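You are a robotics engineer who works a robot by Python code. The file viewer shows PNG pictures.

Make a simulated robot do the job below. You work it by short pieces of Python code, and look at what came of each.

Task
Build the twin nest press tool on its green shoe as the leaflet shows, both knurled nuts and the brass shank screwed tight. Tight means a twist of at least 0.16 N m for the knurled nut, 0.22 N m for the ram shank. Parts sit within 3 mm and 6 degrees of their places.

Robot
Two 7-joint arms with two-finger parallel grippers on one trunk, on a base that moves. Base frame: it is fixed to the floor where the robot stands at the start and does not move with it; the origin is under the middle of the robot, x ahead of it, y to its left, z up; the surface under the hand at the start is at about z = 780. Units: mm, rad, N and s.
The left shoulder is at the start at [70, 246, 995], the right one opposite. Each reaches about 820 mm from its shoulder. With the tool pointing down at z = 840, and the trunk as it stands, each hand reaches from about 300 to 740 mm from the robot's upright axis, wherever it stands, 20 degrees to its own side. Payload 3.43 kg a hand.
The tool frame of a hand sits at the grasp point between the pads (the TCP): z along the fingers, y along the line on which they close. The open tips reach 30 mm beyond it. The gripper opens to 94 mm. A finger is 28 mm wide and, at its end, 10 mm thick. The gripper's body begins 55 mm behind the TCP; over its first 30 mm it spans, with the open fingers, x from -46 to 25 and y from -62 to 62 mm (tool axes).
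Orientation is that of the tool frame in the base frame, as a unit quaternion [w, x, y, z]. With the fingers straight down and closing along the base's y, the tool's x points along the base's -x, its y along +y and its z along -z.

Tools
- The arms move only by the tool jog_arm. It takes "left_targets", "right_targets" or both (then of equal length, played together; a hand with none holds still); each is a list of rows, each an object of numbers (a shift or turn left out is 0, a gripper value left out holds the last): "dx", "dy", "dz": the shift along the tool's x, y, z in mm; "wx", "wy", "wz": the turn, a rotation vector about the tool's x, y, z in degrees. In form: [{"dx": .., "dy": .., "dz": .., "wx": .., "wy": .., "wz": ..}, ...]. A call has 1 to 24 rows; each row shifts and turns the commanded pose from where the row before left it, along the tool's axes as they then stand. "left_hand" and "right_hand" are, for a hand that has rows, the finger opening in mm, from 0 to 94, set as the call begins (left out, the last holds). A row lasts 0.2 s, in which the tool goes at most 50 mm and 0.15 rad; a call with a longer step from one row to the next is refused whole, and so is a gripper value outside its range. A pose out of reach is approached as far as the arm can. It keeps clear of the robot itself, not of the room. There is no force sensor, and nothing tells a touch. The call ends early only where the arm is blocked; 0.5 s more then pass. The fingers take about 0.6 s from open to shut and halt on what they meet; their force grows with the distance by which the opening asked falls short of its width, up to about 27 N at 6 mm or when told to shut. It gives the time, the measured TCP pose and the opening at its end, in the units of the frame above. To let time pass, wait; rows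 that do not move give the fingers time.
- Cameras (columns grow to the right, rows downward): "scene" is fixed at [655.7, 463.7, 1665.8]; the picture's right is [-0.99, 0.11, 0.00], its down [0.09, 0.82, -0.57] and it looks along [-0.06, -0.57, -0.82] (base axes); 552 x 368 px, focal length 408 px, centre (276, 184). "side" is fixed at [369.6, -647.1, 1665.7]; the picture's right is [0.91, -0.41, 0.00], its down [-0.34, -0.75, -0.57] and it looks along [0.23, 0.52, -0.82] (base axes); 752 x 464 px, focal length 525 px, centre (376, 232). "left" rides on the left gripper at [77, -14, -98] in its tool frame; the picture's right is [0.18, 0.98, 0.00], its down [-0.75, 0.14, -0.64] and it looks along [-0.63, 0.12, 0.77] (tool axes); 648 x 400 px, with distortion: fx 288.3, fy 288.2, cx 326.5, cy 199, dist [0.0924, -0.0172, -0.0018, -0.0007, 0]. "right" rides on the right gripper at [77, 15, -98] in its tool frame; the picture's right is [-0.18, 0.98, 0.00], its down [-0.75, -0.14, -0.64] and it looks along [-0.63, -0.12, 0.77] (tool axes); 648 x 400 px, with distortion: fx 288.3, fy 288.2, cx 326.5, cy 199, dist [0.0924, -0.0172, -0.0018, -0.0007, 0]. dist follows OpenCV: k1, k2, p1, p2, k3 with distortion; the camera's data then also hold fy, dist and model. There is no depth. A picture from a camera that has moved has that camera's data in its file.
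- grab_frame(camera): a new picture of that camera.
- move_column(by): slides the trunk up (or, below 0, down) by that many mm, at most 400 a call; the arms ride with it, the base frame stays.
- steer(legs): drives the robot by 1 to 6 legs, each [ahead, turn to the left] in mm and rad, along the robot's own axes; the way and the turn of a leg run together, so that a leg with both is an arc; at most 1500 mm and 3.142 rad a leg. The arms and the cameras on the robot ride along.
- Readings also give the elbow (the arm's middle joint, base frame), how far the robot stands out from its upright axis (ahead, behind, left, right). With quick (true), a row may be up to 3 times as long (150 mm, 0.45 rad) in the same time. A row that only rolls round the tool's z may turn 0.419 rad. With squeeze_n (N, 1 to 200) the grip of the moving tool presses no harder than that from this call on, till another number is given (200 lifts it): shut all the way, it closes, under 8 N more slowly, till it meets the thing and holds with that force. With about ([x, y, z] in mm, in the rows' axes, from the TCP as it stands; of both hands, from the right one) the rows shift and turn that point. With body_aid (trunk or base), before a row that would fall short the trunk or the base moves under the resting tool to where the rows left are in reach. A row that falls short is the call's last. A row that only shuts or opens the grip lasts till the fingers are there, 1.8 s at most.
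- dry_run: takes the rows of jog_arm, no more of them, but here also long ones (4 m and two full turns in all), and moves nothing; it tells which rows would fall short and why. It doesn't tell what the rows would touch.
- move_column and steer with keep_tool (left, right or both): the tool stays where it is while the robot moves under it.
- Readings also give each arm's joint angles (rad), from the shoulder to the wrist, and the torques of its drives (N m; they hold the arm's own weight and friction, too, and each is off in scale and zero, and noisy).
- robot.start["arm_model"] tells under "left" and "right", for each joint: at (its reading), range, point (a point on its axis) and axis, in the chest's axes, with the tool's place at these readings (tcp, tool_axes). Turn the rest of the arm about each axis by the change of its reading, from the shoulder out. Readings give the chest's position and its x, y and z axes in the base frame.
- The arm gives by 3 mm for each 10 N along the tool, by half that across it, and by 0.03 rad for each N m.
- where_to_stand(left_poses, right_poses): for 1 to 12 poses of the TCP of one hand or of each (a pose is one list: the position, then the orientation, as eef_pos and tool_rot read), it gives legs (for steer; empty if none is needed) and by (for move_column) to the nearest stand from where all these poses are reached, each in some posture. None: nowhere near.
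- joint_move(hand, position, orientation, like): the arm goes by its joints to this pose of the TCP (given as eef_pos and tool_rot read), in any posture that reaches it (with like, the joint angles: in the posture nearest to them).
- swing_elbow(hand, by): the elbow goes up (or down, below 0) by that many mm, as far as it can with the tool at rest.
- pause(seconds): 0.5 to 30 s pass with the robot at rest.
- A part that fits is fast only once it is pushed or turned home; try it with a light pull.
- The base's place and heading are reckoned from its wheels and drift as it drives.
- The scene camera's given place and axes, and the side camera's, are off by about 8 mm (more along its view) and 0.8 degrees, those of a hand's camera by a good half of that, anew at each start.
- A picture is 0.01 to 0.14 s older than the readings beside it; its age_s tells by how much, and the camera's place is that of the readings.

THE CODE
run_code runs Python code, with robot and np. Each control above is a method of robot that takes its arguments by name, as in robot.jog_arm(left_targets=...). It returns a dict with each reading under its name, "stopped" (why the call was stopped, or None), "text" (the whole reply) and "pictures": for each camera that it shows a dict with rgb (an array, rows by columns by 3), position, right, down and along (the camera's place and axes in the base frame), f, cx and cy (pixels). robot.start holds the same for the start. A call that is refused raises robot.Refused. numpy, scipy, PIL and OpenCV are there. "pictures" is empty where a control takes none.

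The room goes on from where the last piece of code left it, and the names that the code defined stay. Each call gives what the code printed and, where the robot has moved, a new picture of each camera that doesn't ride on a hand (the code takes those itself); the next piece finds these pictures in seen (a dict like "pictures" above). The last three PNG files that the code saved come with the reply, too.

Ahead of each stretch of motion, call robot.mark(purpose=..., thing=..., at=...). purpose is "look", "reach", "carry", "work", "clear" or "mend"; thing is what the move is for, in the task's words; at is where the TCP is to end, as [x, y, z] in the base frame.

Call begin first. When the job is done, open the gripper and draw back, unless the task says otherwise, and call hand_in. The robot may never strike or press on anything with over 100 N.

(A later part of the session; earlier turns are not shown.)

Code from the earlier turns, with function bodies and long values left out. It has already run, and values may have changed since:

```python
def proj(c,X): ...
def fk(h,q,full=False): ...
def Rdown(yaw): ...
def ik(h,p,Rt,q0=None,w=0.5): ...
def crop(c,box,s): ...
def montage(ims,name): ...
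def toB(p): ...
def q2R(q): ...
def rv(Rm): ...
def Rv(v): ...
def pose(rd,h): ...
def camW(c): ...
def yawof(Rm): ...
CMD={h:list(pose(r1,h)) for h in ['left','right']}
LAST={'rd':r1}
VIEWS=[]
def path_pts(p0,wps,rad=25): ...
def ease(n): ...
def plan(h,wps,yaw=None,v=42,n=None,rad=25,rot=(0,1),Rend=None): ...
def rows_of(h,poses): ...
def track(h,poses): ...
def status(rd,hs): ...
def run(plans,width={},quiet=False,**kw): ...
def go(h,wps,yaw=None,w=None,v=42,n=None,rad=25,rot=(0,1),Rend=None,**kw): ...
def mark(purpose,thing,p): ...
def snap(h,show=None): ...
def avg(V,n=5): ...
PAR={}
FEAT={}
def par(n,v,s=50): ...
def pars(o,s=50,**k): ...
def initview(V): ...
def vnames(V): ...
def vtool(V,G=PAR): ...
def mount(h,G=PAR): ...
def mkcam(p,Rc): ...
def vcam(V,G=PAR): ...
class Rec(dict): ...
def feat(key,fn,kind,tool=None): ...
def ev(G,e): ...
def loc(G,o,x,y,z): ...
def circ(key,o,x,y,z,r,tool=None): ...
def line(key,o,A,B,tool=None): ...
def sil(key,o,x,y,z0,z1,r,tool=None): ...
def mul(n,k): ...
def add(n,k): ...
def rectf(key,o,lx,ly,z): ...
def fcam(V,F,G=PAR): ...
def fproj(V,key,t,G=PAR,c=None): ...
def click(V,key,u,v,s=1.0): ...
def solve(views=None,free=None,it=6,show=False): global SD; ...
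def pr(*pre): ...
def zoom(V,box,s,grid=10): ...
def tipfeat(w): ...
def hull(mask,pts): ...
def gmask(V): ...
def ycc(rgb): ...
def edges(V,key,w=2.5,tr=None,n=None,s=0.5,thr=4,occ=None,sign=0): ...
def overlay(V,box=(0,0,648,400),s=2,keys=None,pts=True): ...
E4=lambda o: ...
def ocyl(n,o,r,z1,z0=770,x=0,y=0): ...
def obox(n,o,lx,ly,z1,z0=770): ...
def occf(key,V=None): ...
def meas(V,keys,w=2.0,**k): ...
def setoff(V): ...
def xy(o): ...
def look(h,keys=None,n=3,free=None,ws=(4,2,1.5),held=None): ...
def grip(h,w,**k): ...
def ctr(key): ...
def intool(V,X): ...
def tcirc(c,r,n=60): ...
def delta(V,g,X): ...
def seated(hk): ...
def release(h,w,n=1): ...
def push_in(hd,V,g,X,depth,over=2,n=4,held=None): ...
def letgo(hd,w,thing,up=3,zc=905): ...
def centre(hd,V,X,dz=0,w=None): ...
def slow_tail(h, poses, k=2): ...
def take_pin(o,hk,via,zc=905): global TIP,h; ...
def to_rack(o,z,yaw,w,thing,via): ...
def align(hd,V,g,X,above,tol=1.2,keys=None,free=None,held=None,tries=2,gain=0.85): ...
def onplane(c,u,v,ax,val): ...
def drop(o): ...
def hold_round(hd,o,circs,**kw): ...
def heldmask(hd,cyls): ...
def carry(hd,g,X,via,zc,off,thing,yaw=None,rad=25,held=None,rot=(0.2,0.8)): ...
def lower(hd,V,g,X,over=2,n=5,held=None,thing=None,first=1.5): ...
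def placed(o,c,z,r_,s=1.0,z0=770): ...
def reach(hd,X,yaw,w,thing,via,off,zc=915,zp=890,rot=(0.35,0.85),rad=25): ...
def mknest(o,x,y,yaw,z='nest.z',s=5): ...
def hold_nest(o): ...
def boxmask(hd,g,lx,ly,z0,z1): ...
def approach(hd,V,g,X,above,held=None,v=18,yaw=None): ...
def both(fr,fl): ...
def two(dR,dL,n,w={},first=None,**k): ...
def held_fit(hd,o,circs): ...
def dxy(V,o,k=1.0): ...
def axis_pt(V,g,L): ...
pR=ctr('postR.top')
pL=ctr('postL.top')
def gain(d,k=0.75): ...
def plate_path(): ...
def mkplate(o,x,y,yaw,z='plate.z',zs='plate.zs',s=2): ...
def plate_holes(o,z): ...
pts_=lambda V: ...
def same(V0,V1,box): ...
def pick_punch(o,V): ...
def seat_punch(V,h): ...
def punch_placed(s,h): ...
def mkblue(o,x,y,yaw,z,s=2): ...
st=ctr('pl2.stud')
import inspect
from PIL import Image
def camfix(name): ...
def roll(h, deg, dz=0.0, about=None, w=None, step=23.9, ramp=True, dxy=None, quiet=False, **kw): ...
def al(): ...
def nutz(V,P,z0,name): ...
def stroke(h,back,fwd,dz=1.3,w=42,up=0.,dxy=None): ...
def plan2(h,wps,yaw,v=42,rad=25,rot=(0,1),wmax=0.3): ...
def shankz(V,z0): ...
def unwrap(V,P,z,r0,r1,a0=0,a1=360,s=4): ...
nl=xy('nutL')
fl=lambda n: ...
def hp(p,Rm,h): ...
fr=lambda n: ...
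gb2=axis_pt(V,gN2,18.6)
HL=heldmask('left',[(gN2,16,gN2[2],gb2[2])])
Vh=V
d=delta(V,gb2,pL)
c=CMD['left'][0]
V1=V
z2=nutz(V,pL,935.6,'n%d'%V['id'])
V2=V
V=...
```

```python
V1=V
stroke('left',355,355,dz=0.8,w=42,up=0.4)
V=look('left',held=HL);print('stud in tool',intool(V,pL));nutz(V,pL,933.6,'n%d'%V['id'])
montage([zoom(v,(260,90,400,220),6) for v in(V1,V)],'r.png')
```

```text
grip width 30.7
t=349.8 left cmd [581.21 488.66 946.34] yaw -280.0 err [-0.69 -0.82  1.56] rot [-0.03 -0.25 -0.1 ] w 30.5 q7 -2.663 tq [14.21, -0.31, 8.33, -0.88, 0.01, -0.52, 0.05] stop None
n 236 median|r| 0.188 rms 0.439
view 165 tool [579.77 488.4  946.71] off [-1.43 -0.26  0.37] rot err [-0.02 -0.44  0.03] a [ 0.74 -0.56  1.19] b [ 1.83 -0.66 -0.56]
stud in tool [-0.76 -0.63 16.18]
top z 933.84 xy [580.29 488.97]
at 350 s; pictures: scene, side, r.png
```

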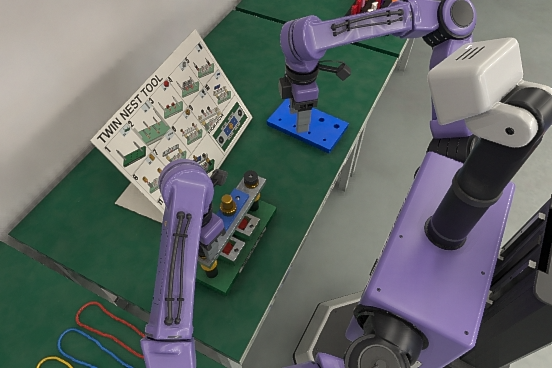

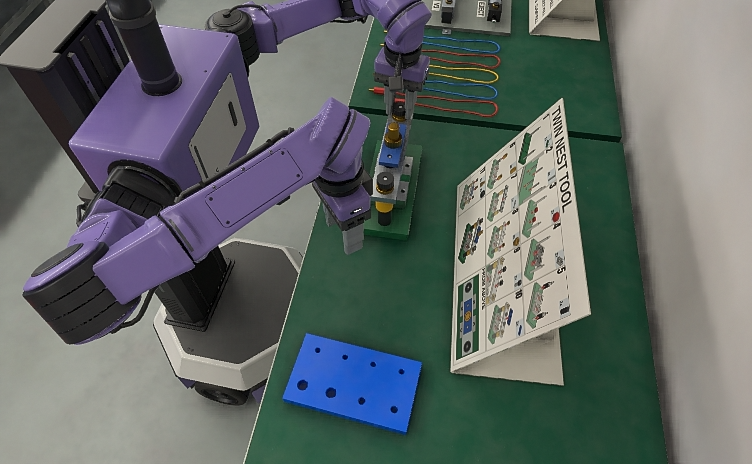

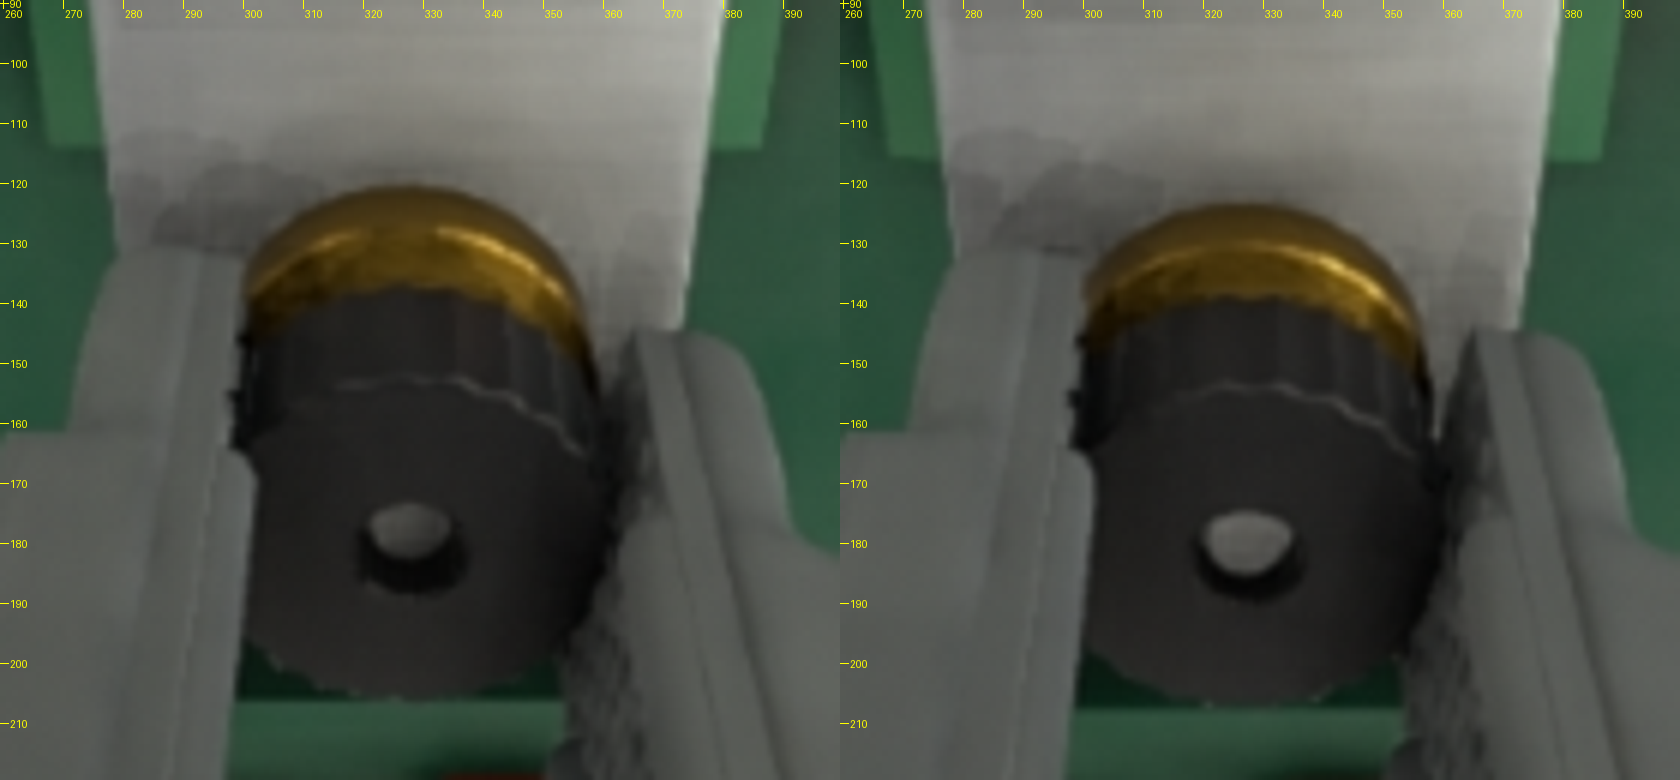

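```python
V1=V
stroke('left',290,160,dz=0.3,w=42,up=0.2)
V=look('left',held=HL);print('stud in tool',intool(V,pL));nutz(V,pL,932.8,'n%d'%V['id'])
montage([zoom(v,(260,90,400,220),6) for v in(V1,V)],'r.png')
```

```text
grip width 31.2
t=356.7 left cmd [581.21 488.66 946.04] yaw -150.0 err [-0.83 -0.79 -0.64] rot [ 0.1   0.06 -0.26] w 30.9 q7 -0.824 tq [13.8, -3.79, 9.26, -3.55, -0.36, 0.28, 0.13] stop None
n 361 median|r| 0.196 rms 0.732
view 166 tool [580.95 489.16 946.29] off [-0.26  0.5   0.25] rot err [ 0.22  0.2  -0.15] a [-0.58 -1.3  -0.89] b [-0.46 -0.91 -0.28]
stud in tool [-0.31  0.04 15.74]
top z 932.9 xy [580.57 489.16]
at 357 s; pictures: scene, side, r.png
```

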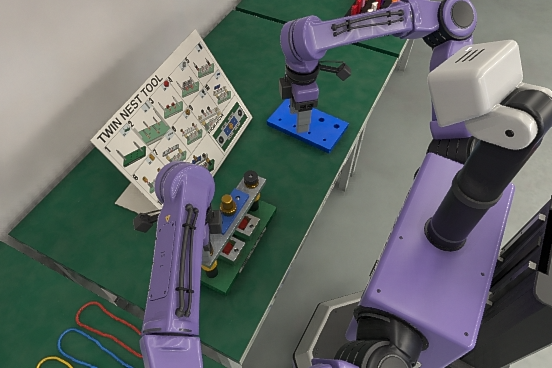

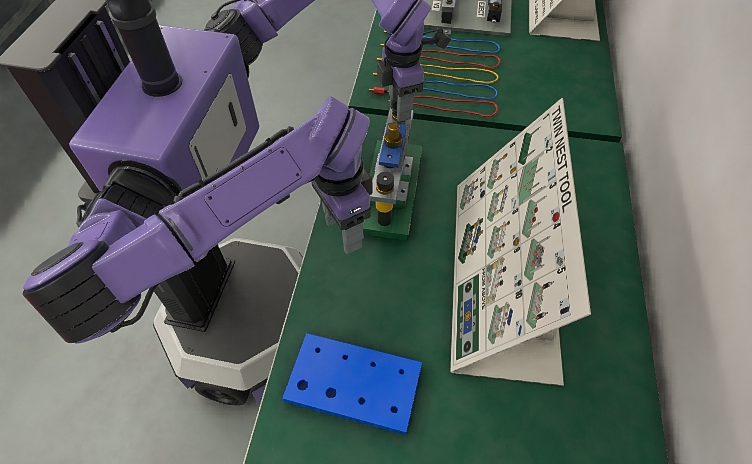

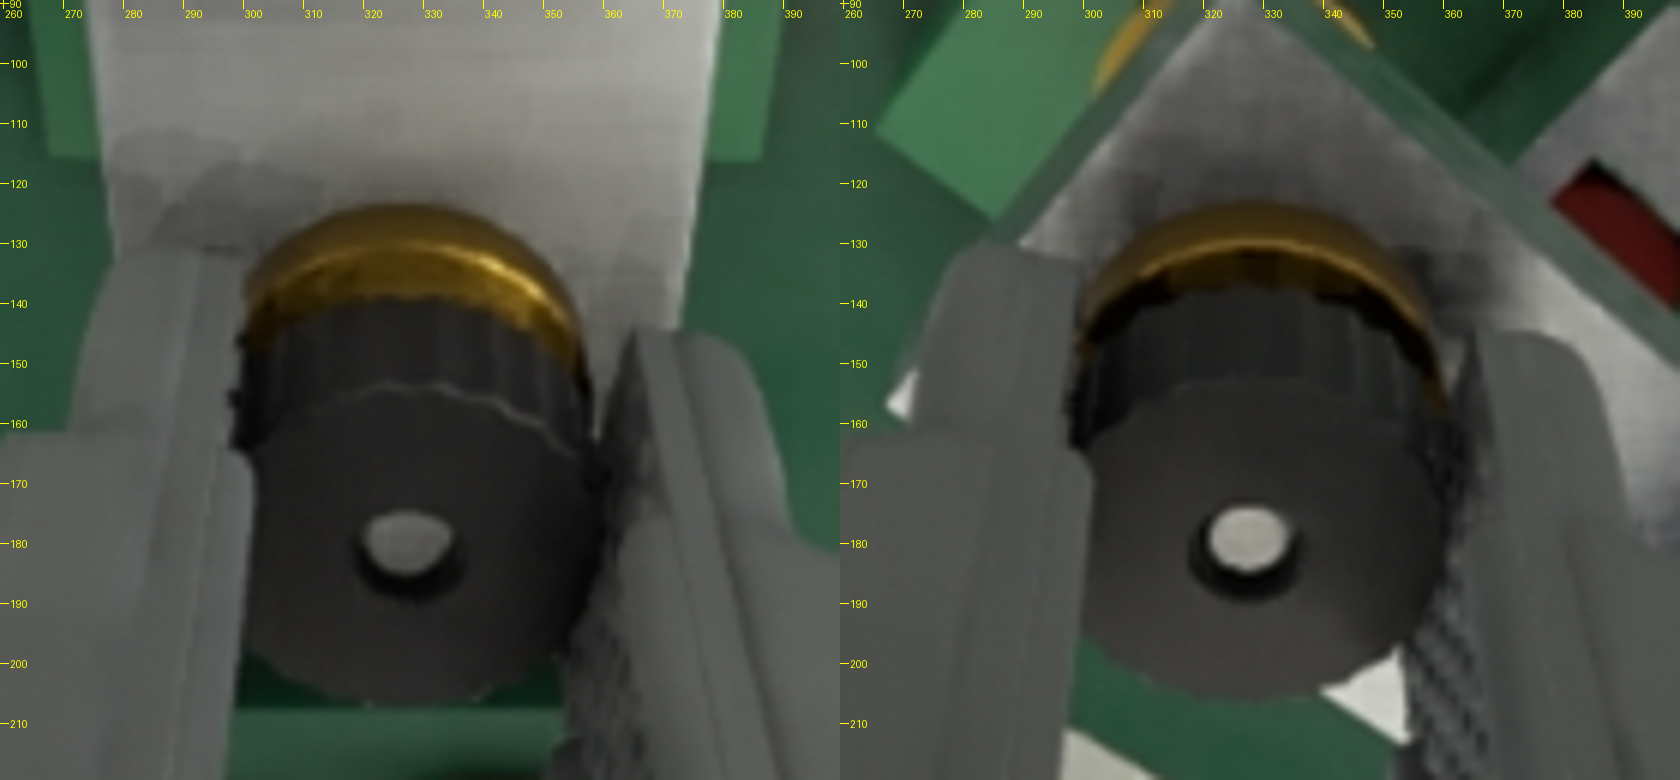

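```python
V1=V
roll('left',130,dz=0.2)
V=look('left',held=HL);print('stud in tool',intool(V,pL));nutz(V,pL,932.8,'n%d'%V['id'])
montage([zoom(v,(260,90,400,220),6) for v in(V1,V)],'r.png')
```

```text
t=358.6 left cmd [581.21 488.66 945.84] yaw -280.0 err [-0.76 -0.02  0.86] rot [-0.19  0.12  0.41] w 30.9 q7 -2.681 tq [14.21, -0.94, 8.21, -1.15, -0.4, -0.77, -0.18] stop None
n 237 median|r| 0.251 rms 0.399
view 167 tool [579.94 488.84 946.23] off [-1.27  0.18  0.39] rot err [-0.29 -0.13  0.51] a [ 0.52 -0.2   0.47] b [ 0.17 -1.66 -0.43]
stud in tool [-0.38 -0.62 15.69]
top z 933.56 xy [580.47 489.13]
at 359 s; pictures: scene, side, r.png
```

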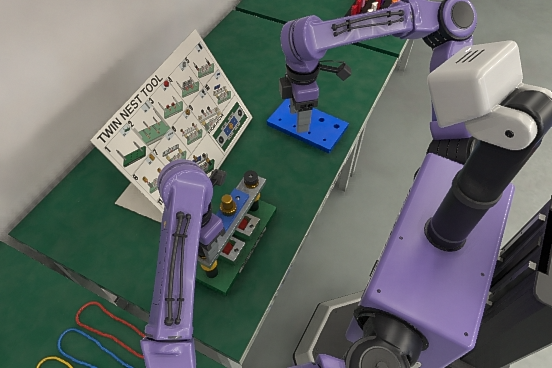

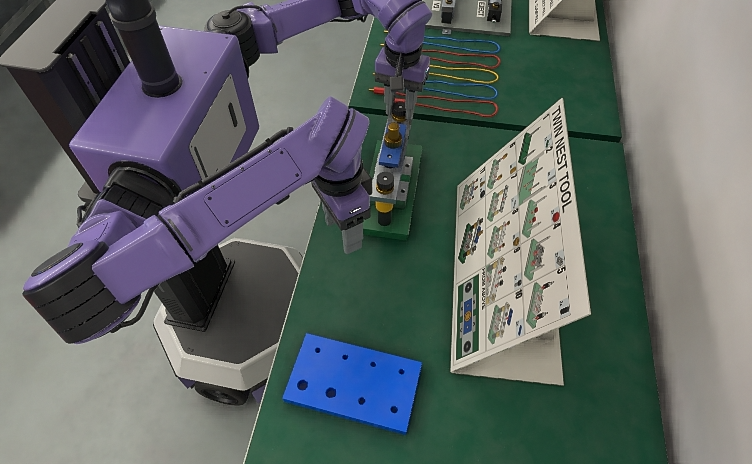

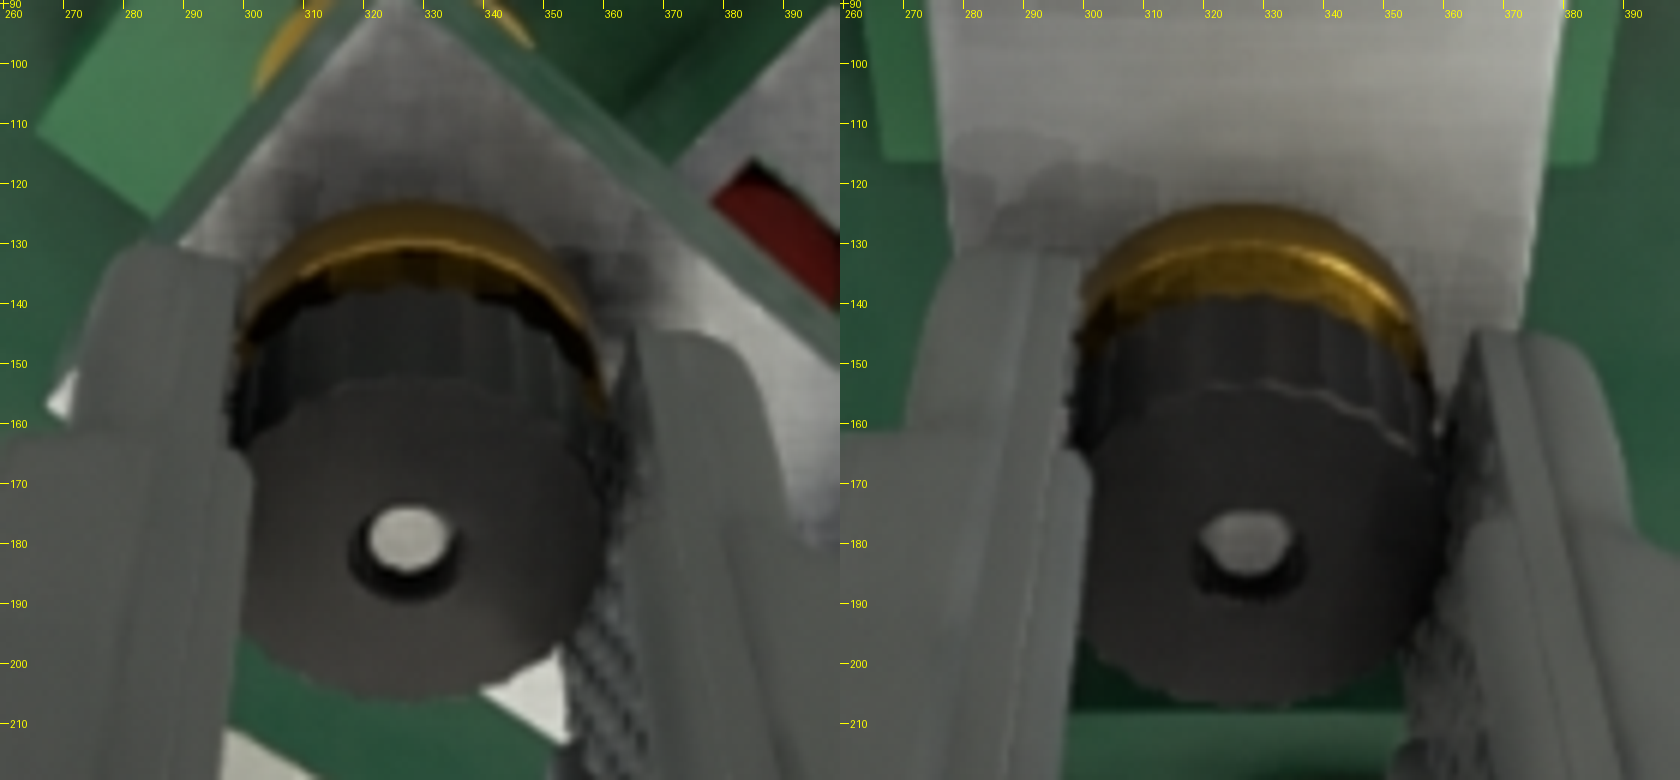

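```python
mp,mR=mount('left')
def camat(p,yaw):
    Rm=Rdown(yaw);return mkcam(np.array(p)+Rm@mp,Rm@mR)
X=np.array([np.r_[pL[:2],915],np.r_[pL[:2],933],np.r_[st[:2],930],np.r_[st[:2],971],np.r_[pR[:2],915]])
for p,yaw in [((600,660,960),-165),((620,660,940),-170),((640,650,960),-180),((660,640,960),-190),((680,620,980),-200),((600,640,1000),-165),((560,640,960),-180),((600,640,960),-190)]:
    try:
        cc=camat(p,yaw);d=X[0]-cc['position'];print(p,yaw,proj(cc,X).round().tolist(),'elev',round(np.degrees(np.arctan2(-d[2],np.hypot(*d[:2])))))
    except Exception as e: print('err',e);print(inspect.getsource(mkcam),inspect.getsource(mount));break
```

```text
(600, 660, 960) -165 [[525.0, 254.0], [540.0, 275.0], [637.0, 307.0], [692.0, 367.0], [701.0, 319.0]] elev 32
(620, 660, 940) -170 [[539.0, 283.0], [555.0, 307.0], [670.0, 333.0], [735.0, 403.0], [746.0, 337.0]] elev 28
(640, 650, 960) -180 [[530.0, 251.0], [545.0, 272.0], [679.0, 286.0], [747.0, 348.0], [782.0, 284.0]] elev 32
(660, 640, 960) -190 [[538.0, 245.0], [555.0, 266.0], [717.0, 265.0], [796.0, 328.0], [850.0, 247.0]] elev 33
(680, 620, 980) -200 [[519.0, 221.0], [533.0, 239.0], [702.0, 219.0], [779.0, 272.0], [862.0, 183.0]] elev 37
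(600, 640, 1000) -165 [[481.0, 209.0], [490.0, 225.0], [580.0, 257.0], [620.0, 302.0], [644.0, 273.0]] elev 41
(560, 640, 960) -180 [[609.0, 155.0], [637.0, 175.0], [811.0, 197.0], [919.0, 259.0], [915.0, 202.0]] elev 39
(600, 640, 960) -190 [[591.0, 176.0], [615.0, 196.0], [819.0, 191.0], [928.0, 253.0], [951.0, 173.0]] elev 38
at 359 s; pictures: none, as the robot has not moved
```

```python
c=CMD['left'][0].copy();Vt=V
mark('clear','knurled nut',[635,660,970])
rd=grip('left',52,quiet=True);print(rd['left_width'],rd['left_joint torques'][6]);assert rd['left_width']>48
Vo=look('left',held=HL);nutz(Vo,pL,933,'n%d'%Vo['id'])
U=np.vstack([unwrap(v,pL,933.3,12,19,180,340,8) for v in(Vt,Vo)])
go('left',[np.r_[c[:2],992],[635,660,970]],yaw=-178,rad=25,rot=(0.12,1))
VL=look('left');Image.fromarray(VL['rgb']).resize((1296,800),Image.LANCZOS).save('l.png')
VR=look('right')
montage([zoom(VL,(470,180,648,320),5),zoom(VR,(450,200,648,340),5)],'r.png');al()
```

```text
51.7 0.11
n 243 median|r| 0.222 rms 0.463
view 168 tool [581.59 489.13 944.85] off [ 0.39  0.47 -0.99] rot err [-0.28 -0.14 -0.13] a [ 0.55  0.05 -0.95] b [ 1.2  -0.23 -0.78]
top z 933.72 xy [580.17 488.76]
t=363.2 left cmd [635. 660. 970.] yaw -178.0 err [-1.04 -1.21 -2.7 ] rot [-0.29  0.15 -0.17] w 51.7 q7 -1.587 tq [14.07, -4.15, 8.87, -1.37, -0.08, -0.22, 0.14] stop None
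n 341 median|r| 0.175 rms 0.551
view 169 tool [633.4  658.64 969.65] off [-1.6  -1.36 -0.35] rot err [-0.17  0.08 -0.23] a [ 0.55  0.16 -2.35] b [ 0.87 -0.02 -0.7 ]
n 305 median|r| 0.157 rms 0.499
view 170 tool [ 543.66  128.34 1004.91] off [ 3.66 -1.66 -0.09] rot err [ 0.01  0.08 -0.14] a [-1.38 -0.54  0.89] b [ 0.29 -0.15  0.27]
['left_joint angles: [1.955, 1.108, 1.555, 1.656, -0.447, -2.407, -1.587]', 'left_elbow: [752.8, 472.2, 1054.2]', 'right_joint angles: [2.559, 0.831, 1.035, 1.927, -0.267, -1.963, 0.845]', 'right_elbow: [197.2, -276.2, 1163.4]', "left joints allow a turn about the tool's z of: [1.745, -6.109]"]
at 363 s; pictures: scene, side, l.png, r.png
```

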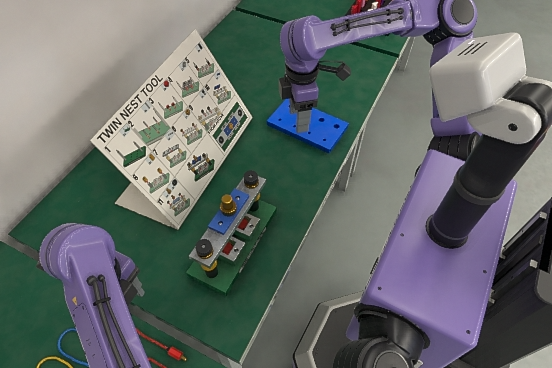

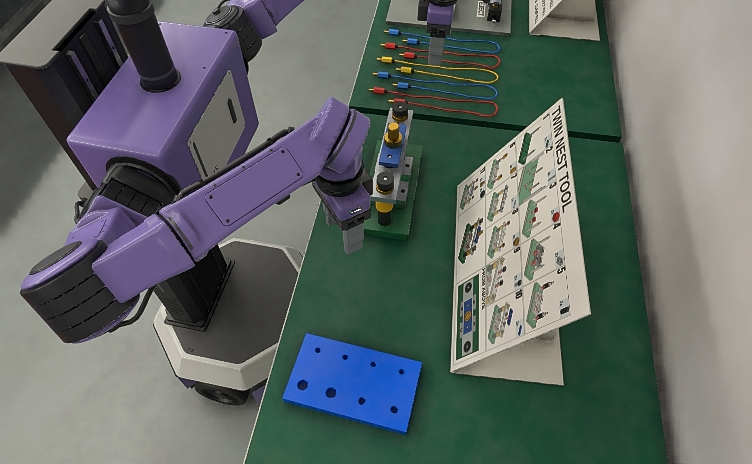

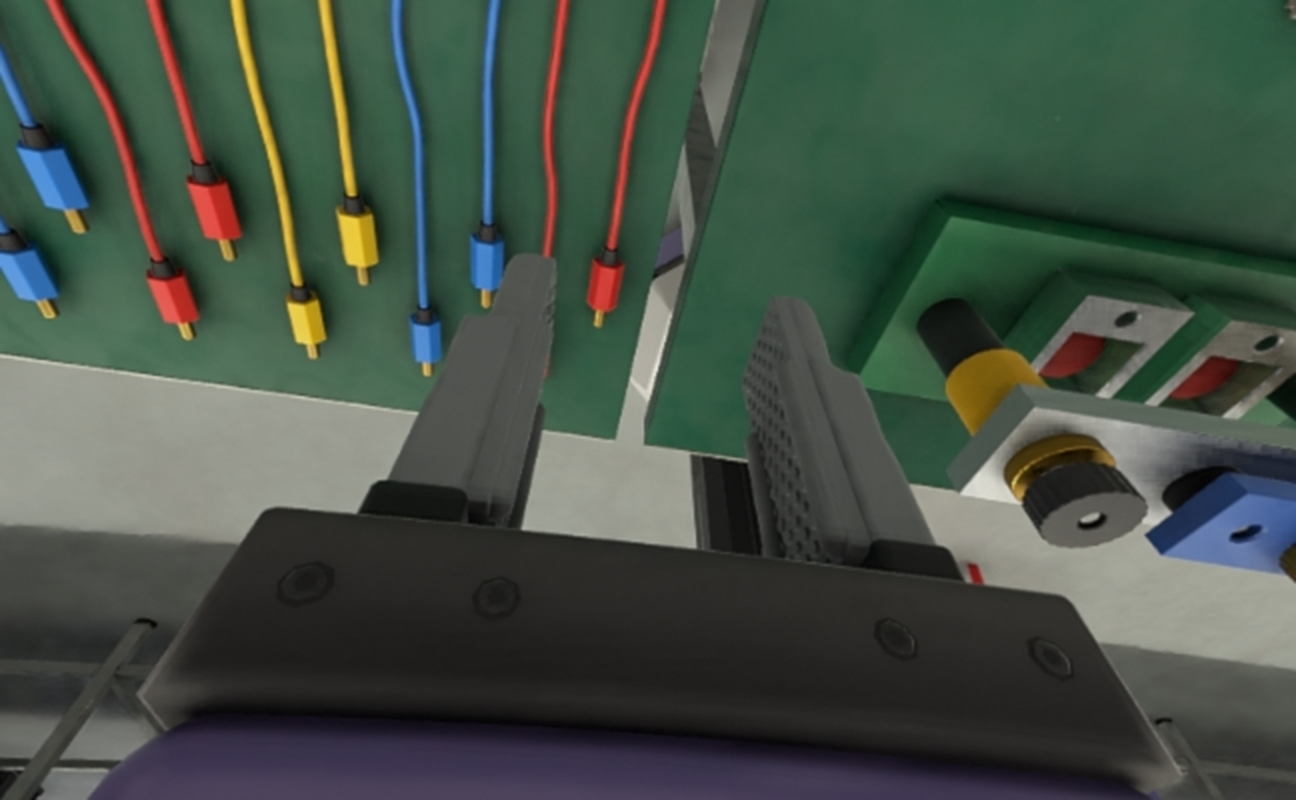

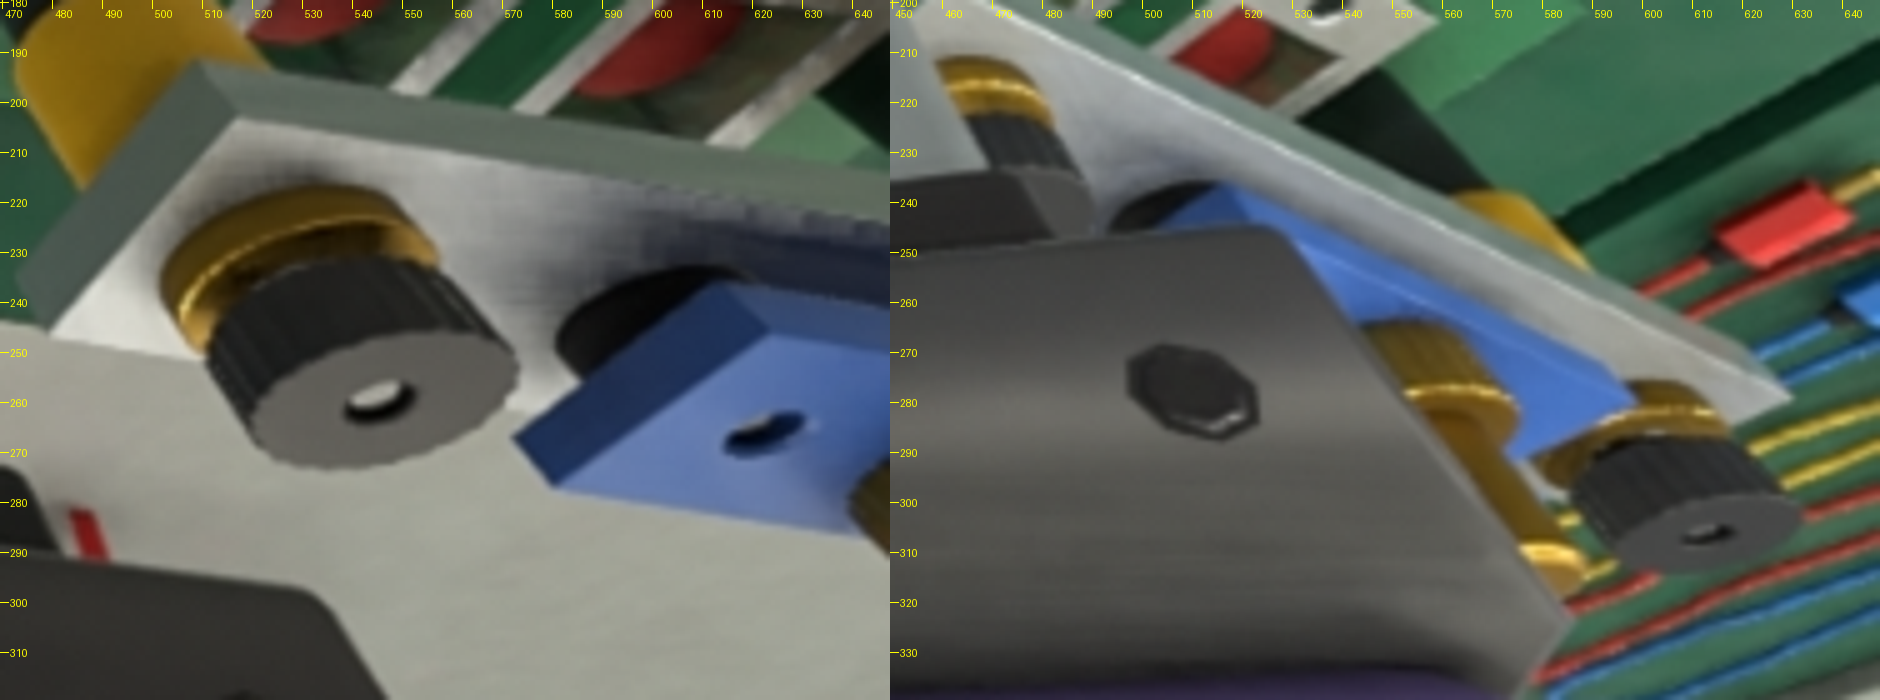

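```python
def fitc(Vs,name,P,z,r_,tr=None,ws=(3,2,1.5),fr=False):
    pars(name,0.15,x=P[0],y=P[1]);par(name+'.z',z,3);par(name+'.r',r_,1.0 if fr else 0.1);circ(name,name,0,0,name+'.z',name+'.r')
    for w in ws:
        for v in Vs: edges(v,name,w=w,tr=tr)
        solve([v['id'] for v in Vs],[name+'.'],it=3)
    print(name,'z',round(PAR[name+'.z'],2),'r',round(PAR[name+'.r'],2),xy(name))
fitc([VL,VR],'fnT',pL,932.8,15.7,fr=True)
fitc([VL,VR],'fnB',pL,918.6,15.7,tr='near')
F=FEAT['bpL'];X=F['fn'](PAR,np.linspace(0,1,5),np.zeros(3));print('bush feature',X[0],np.linalg.norm(X[0,:2]-X[2,:2])/2)
fitc([VL,VR],'ffT',pL,913.3,np.linalg.norm(X[0,:2]-X[2,:2])/2,tr='near',ws=(1.5,1.5))
montage([overlay(VL,(490,205,590,285),9,keys=['fnT','fnB','ffT']),overlay(VR,(565,262,645,322),11,keys=['fnT','fnB','ffT'])],'r.png')
# the nut as it stood on the bench: knurl's lower edge
Vb=VIEWS[158];fitc([Vb],'tnB',nl,783.5,15.7,tr='near',ws=(2.5,1.5));fitc([Vb],'tnT',nl,797.7,15.7,ws=(2,1.5))
montage([zoom(VL,(490,205,590,285),9,0),zoom(VR,(565,262,645,322),11,0)],'z.png')
def avg(name,n=4): return np.mean([robot.grab_frame(camera=name)['pictures'][name]['rgb'].astype(float) for i in range(n)],0).round().astype(np.uint8)
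S1,S2=avg('scene'),avg('side')
montage([Image.fromarray(S1).crop((170,155,300,305)).resize((780,900),Image.BICUBIC),Image.fromarray(S2).crop((335,92,465,242)).resize((780,900),Image.BICUBIC)],'m.png')
```

```text
fnT z 932.59 r 16.08 [580.47 489.04]
fnB z 919.04 r 15.7 [580.6  489.12]
bush feature [597.7  489.04 912.88] 17.05106450500557
ffT z 913.51 r 17.07 [580.64 489.  ]
tnB z 784.55 r 15.7 [682.2  434.35]
tnT z 797.97 r 15.77 [682.25 434.31]
at 363 s; pictures: r.png, z.png, m.png
```

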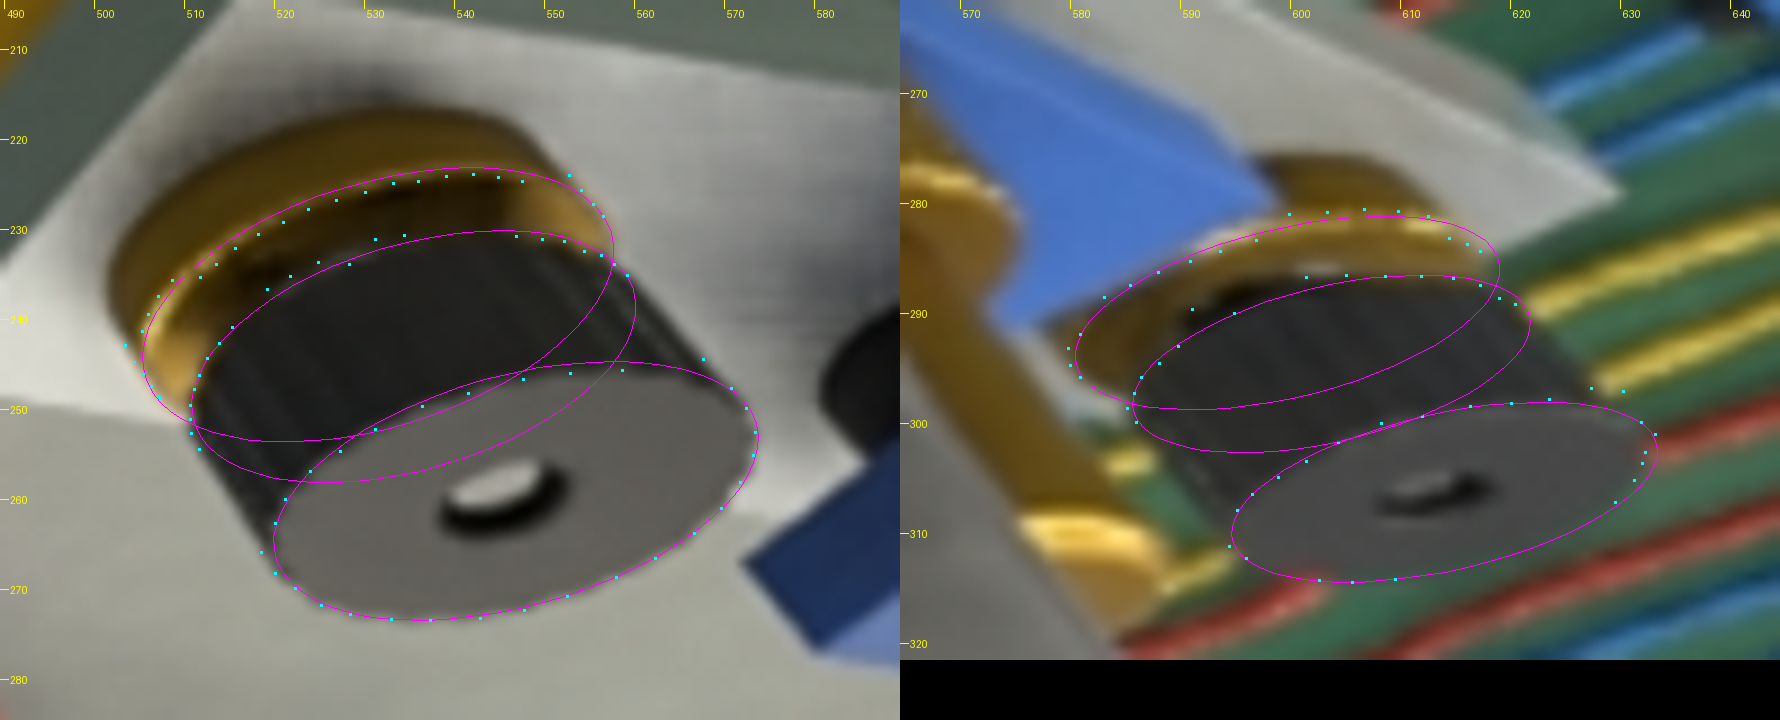

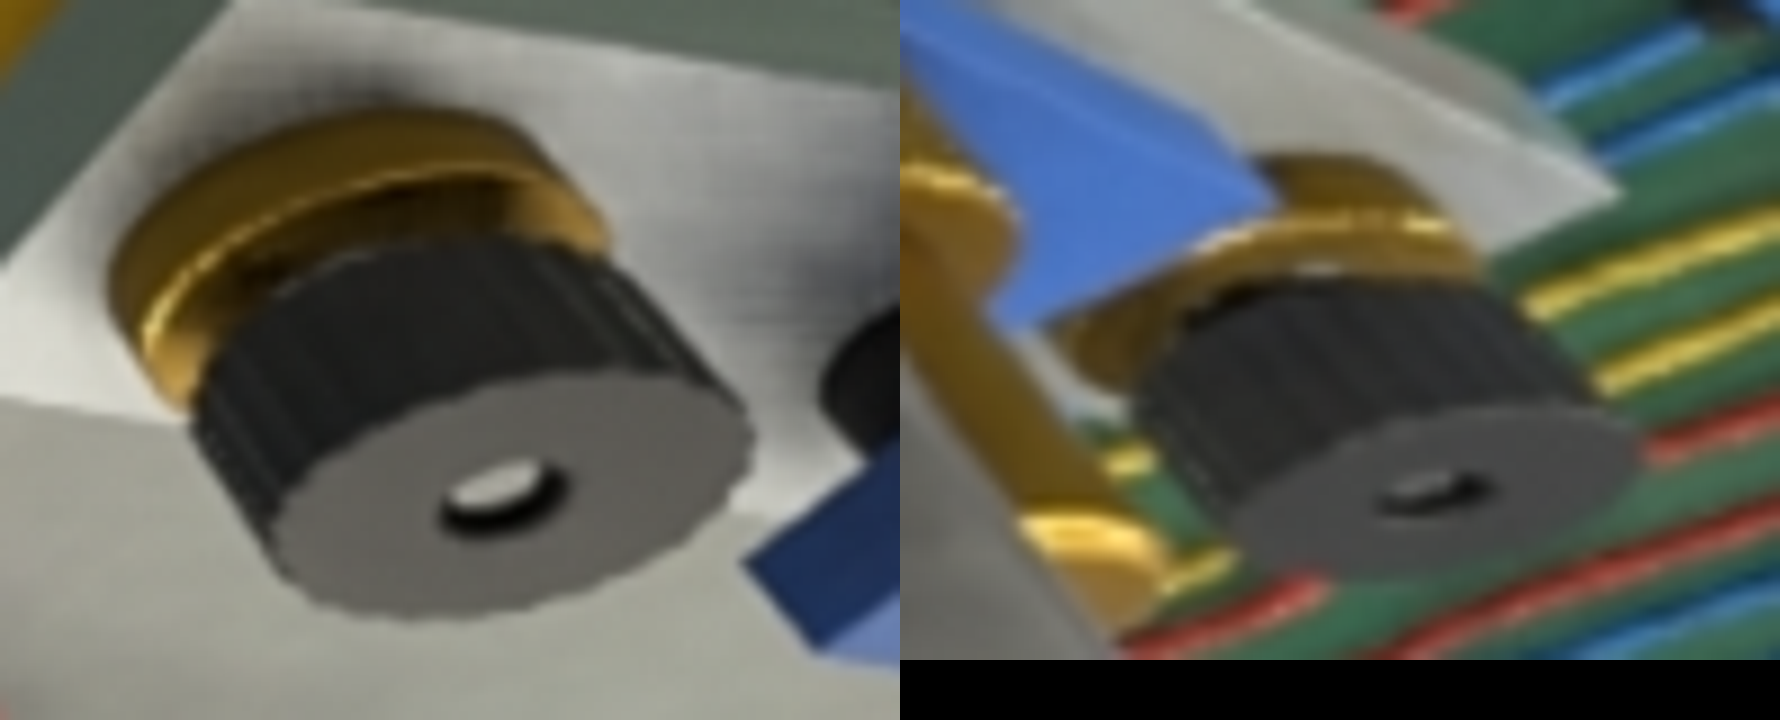

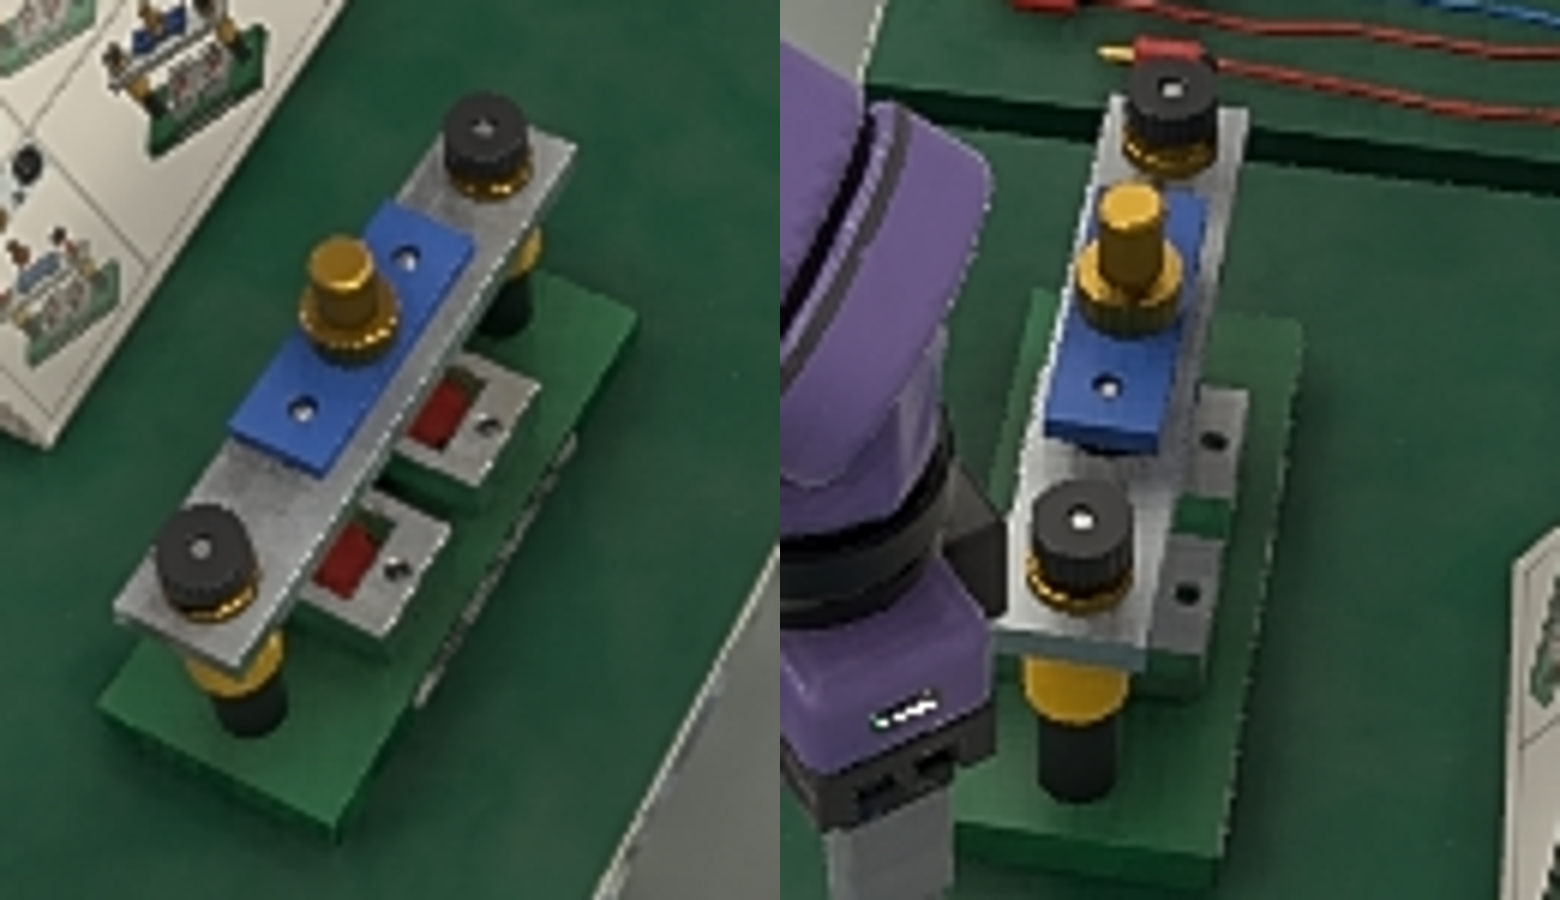

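```python
P0=robot.start['pictures'];print(P0.keys())
a=np.hstack([P0['scene']['rgb'],S1]);Image.fromarray(a).resize((1656,552),Image.LANCZOS).save('a.png')
b=np.hstack([P0['side']['rgb'],S2]);Image.fromarray(b).save('b.png')
for nm,S,box in [('side',S2,(470,110,595,380)),('side',S2,(280,330,430,435)),('side',S2,(365,75,505,112)),('scene',S1,(92,50,200,190))]:
    print(nm,box,same(P0[nm],dict(rgb=S),box))
print(LAST['rd']['left_width'],LAST['rd']['right_width'])
```

```text
dict_keys(['scene', 'right', 'left', 'side'])
side (470, 110, 595, 380) [ 0.51 -0.  ]
side (280, 330, 430, 435) [-0.17  0.91]
side (365, 75, 505, 112) [-0.04  0.16]
scene (92, 50, 200, 190) [0. 0.]
51.7 51.9
at 363 s; pictures: a.png, b.png
```

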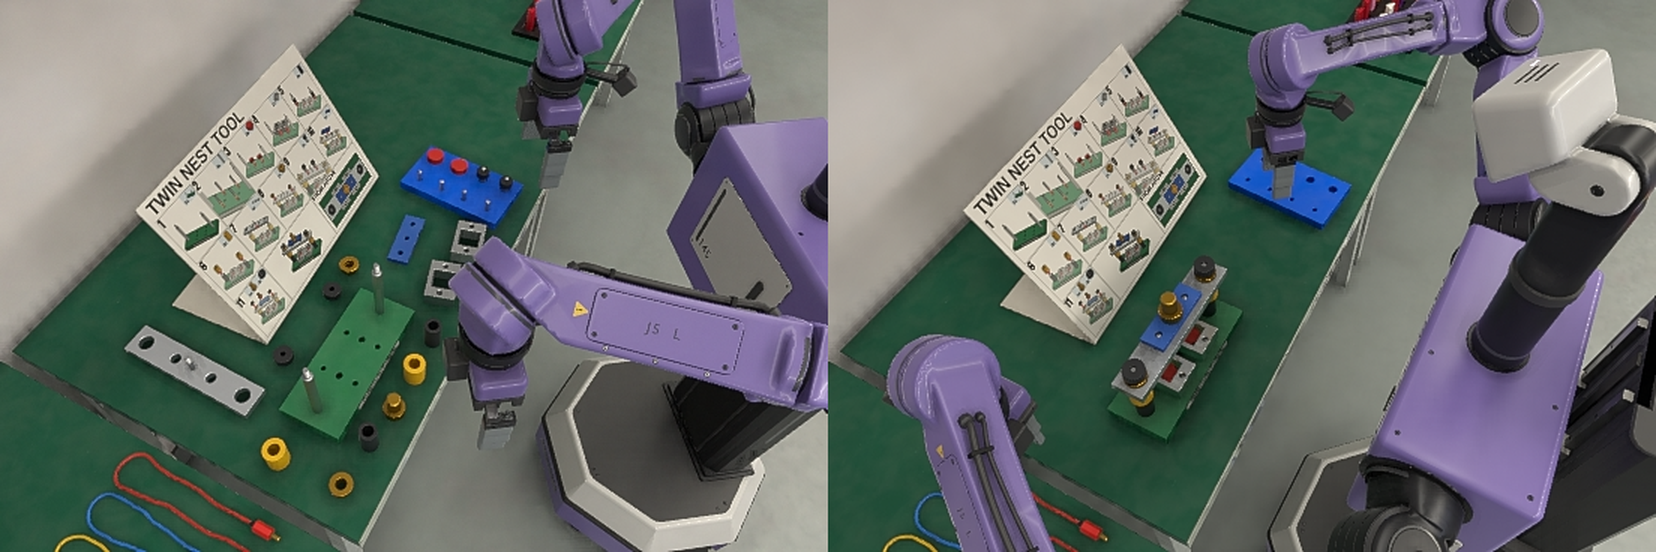

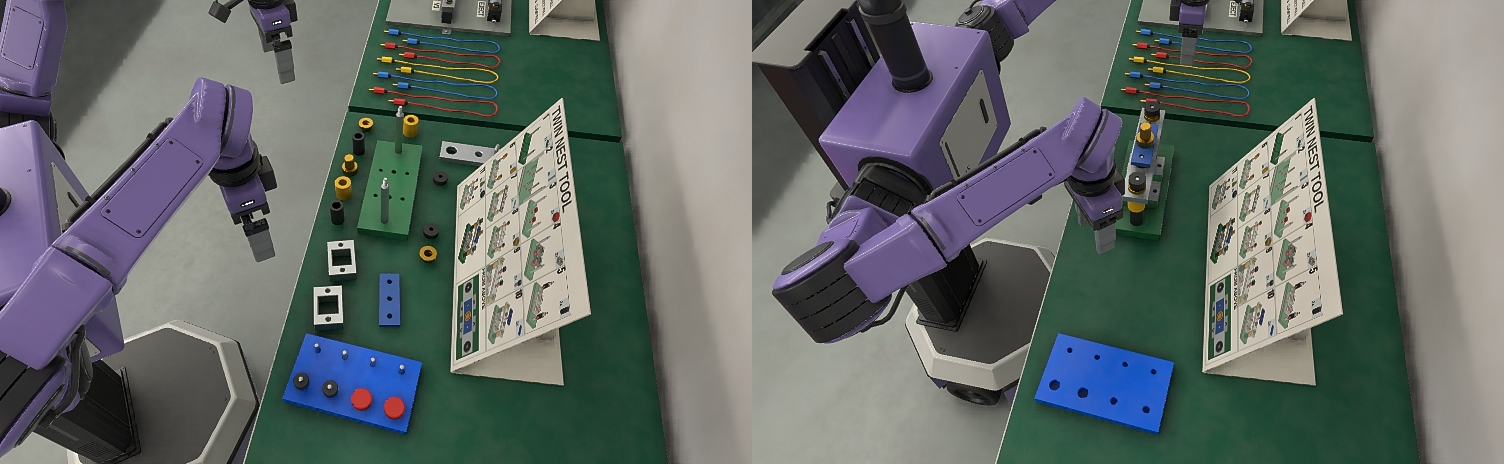

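Request:
hand_in()

```text
Handed in.
```

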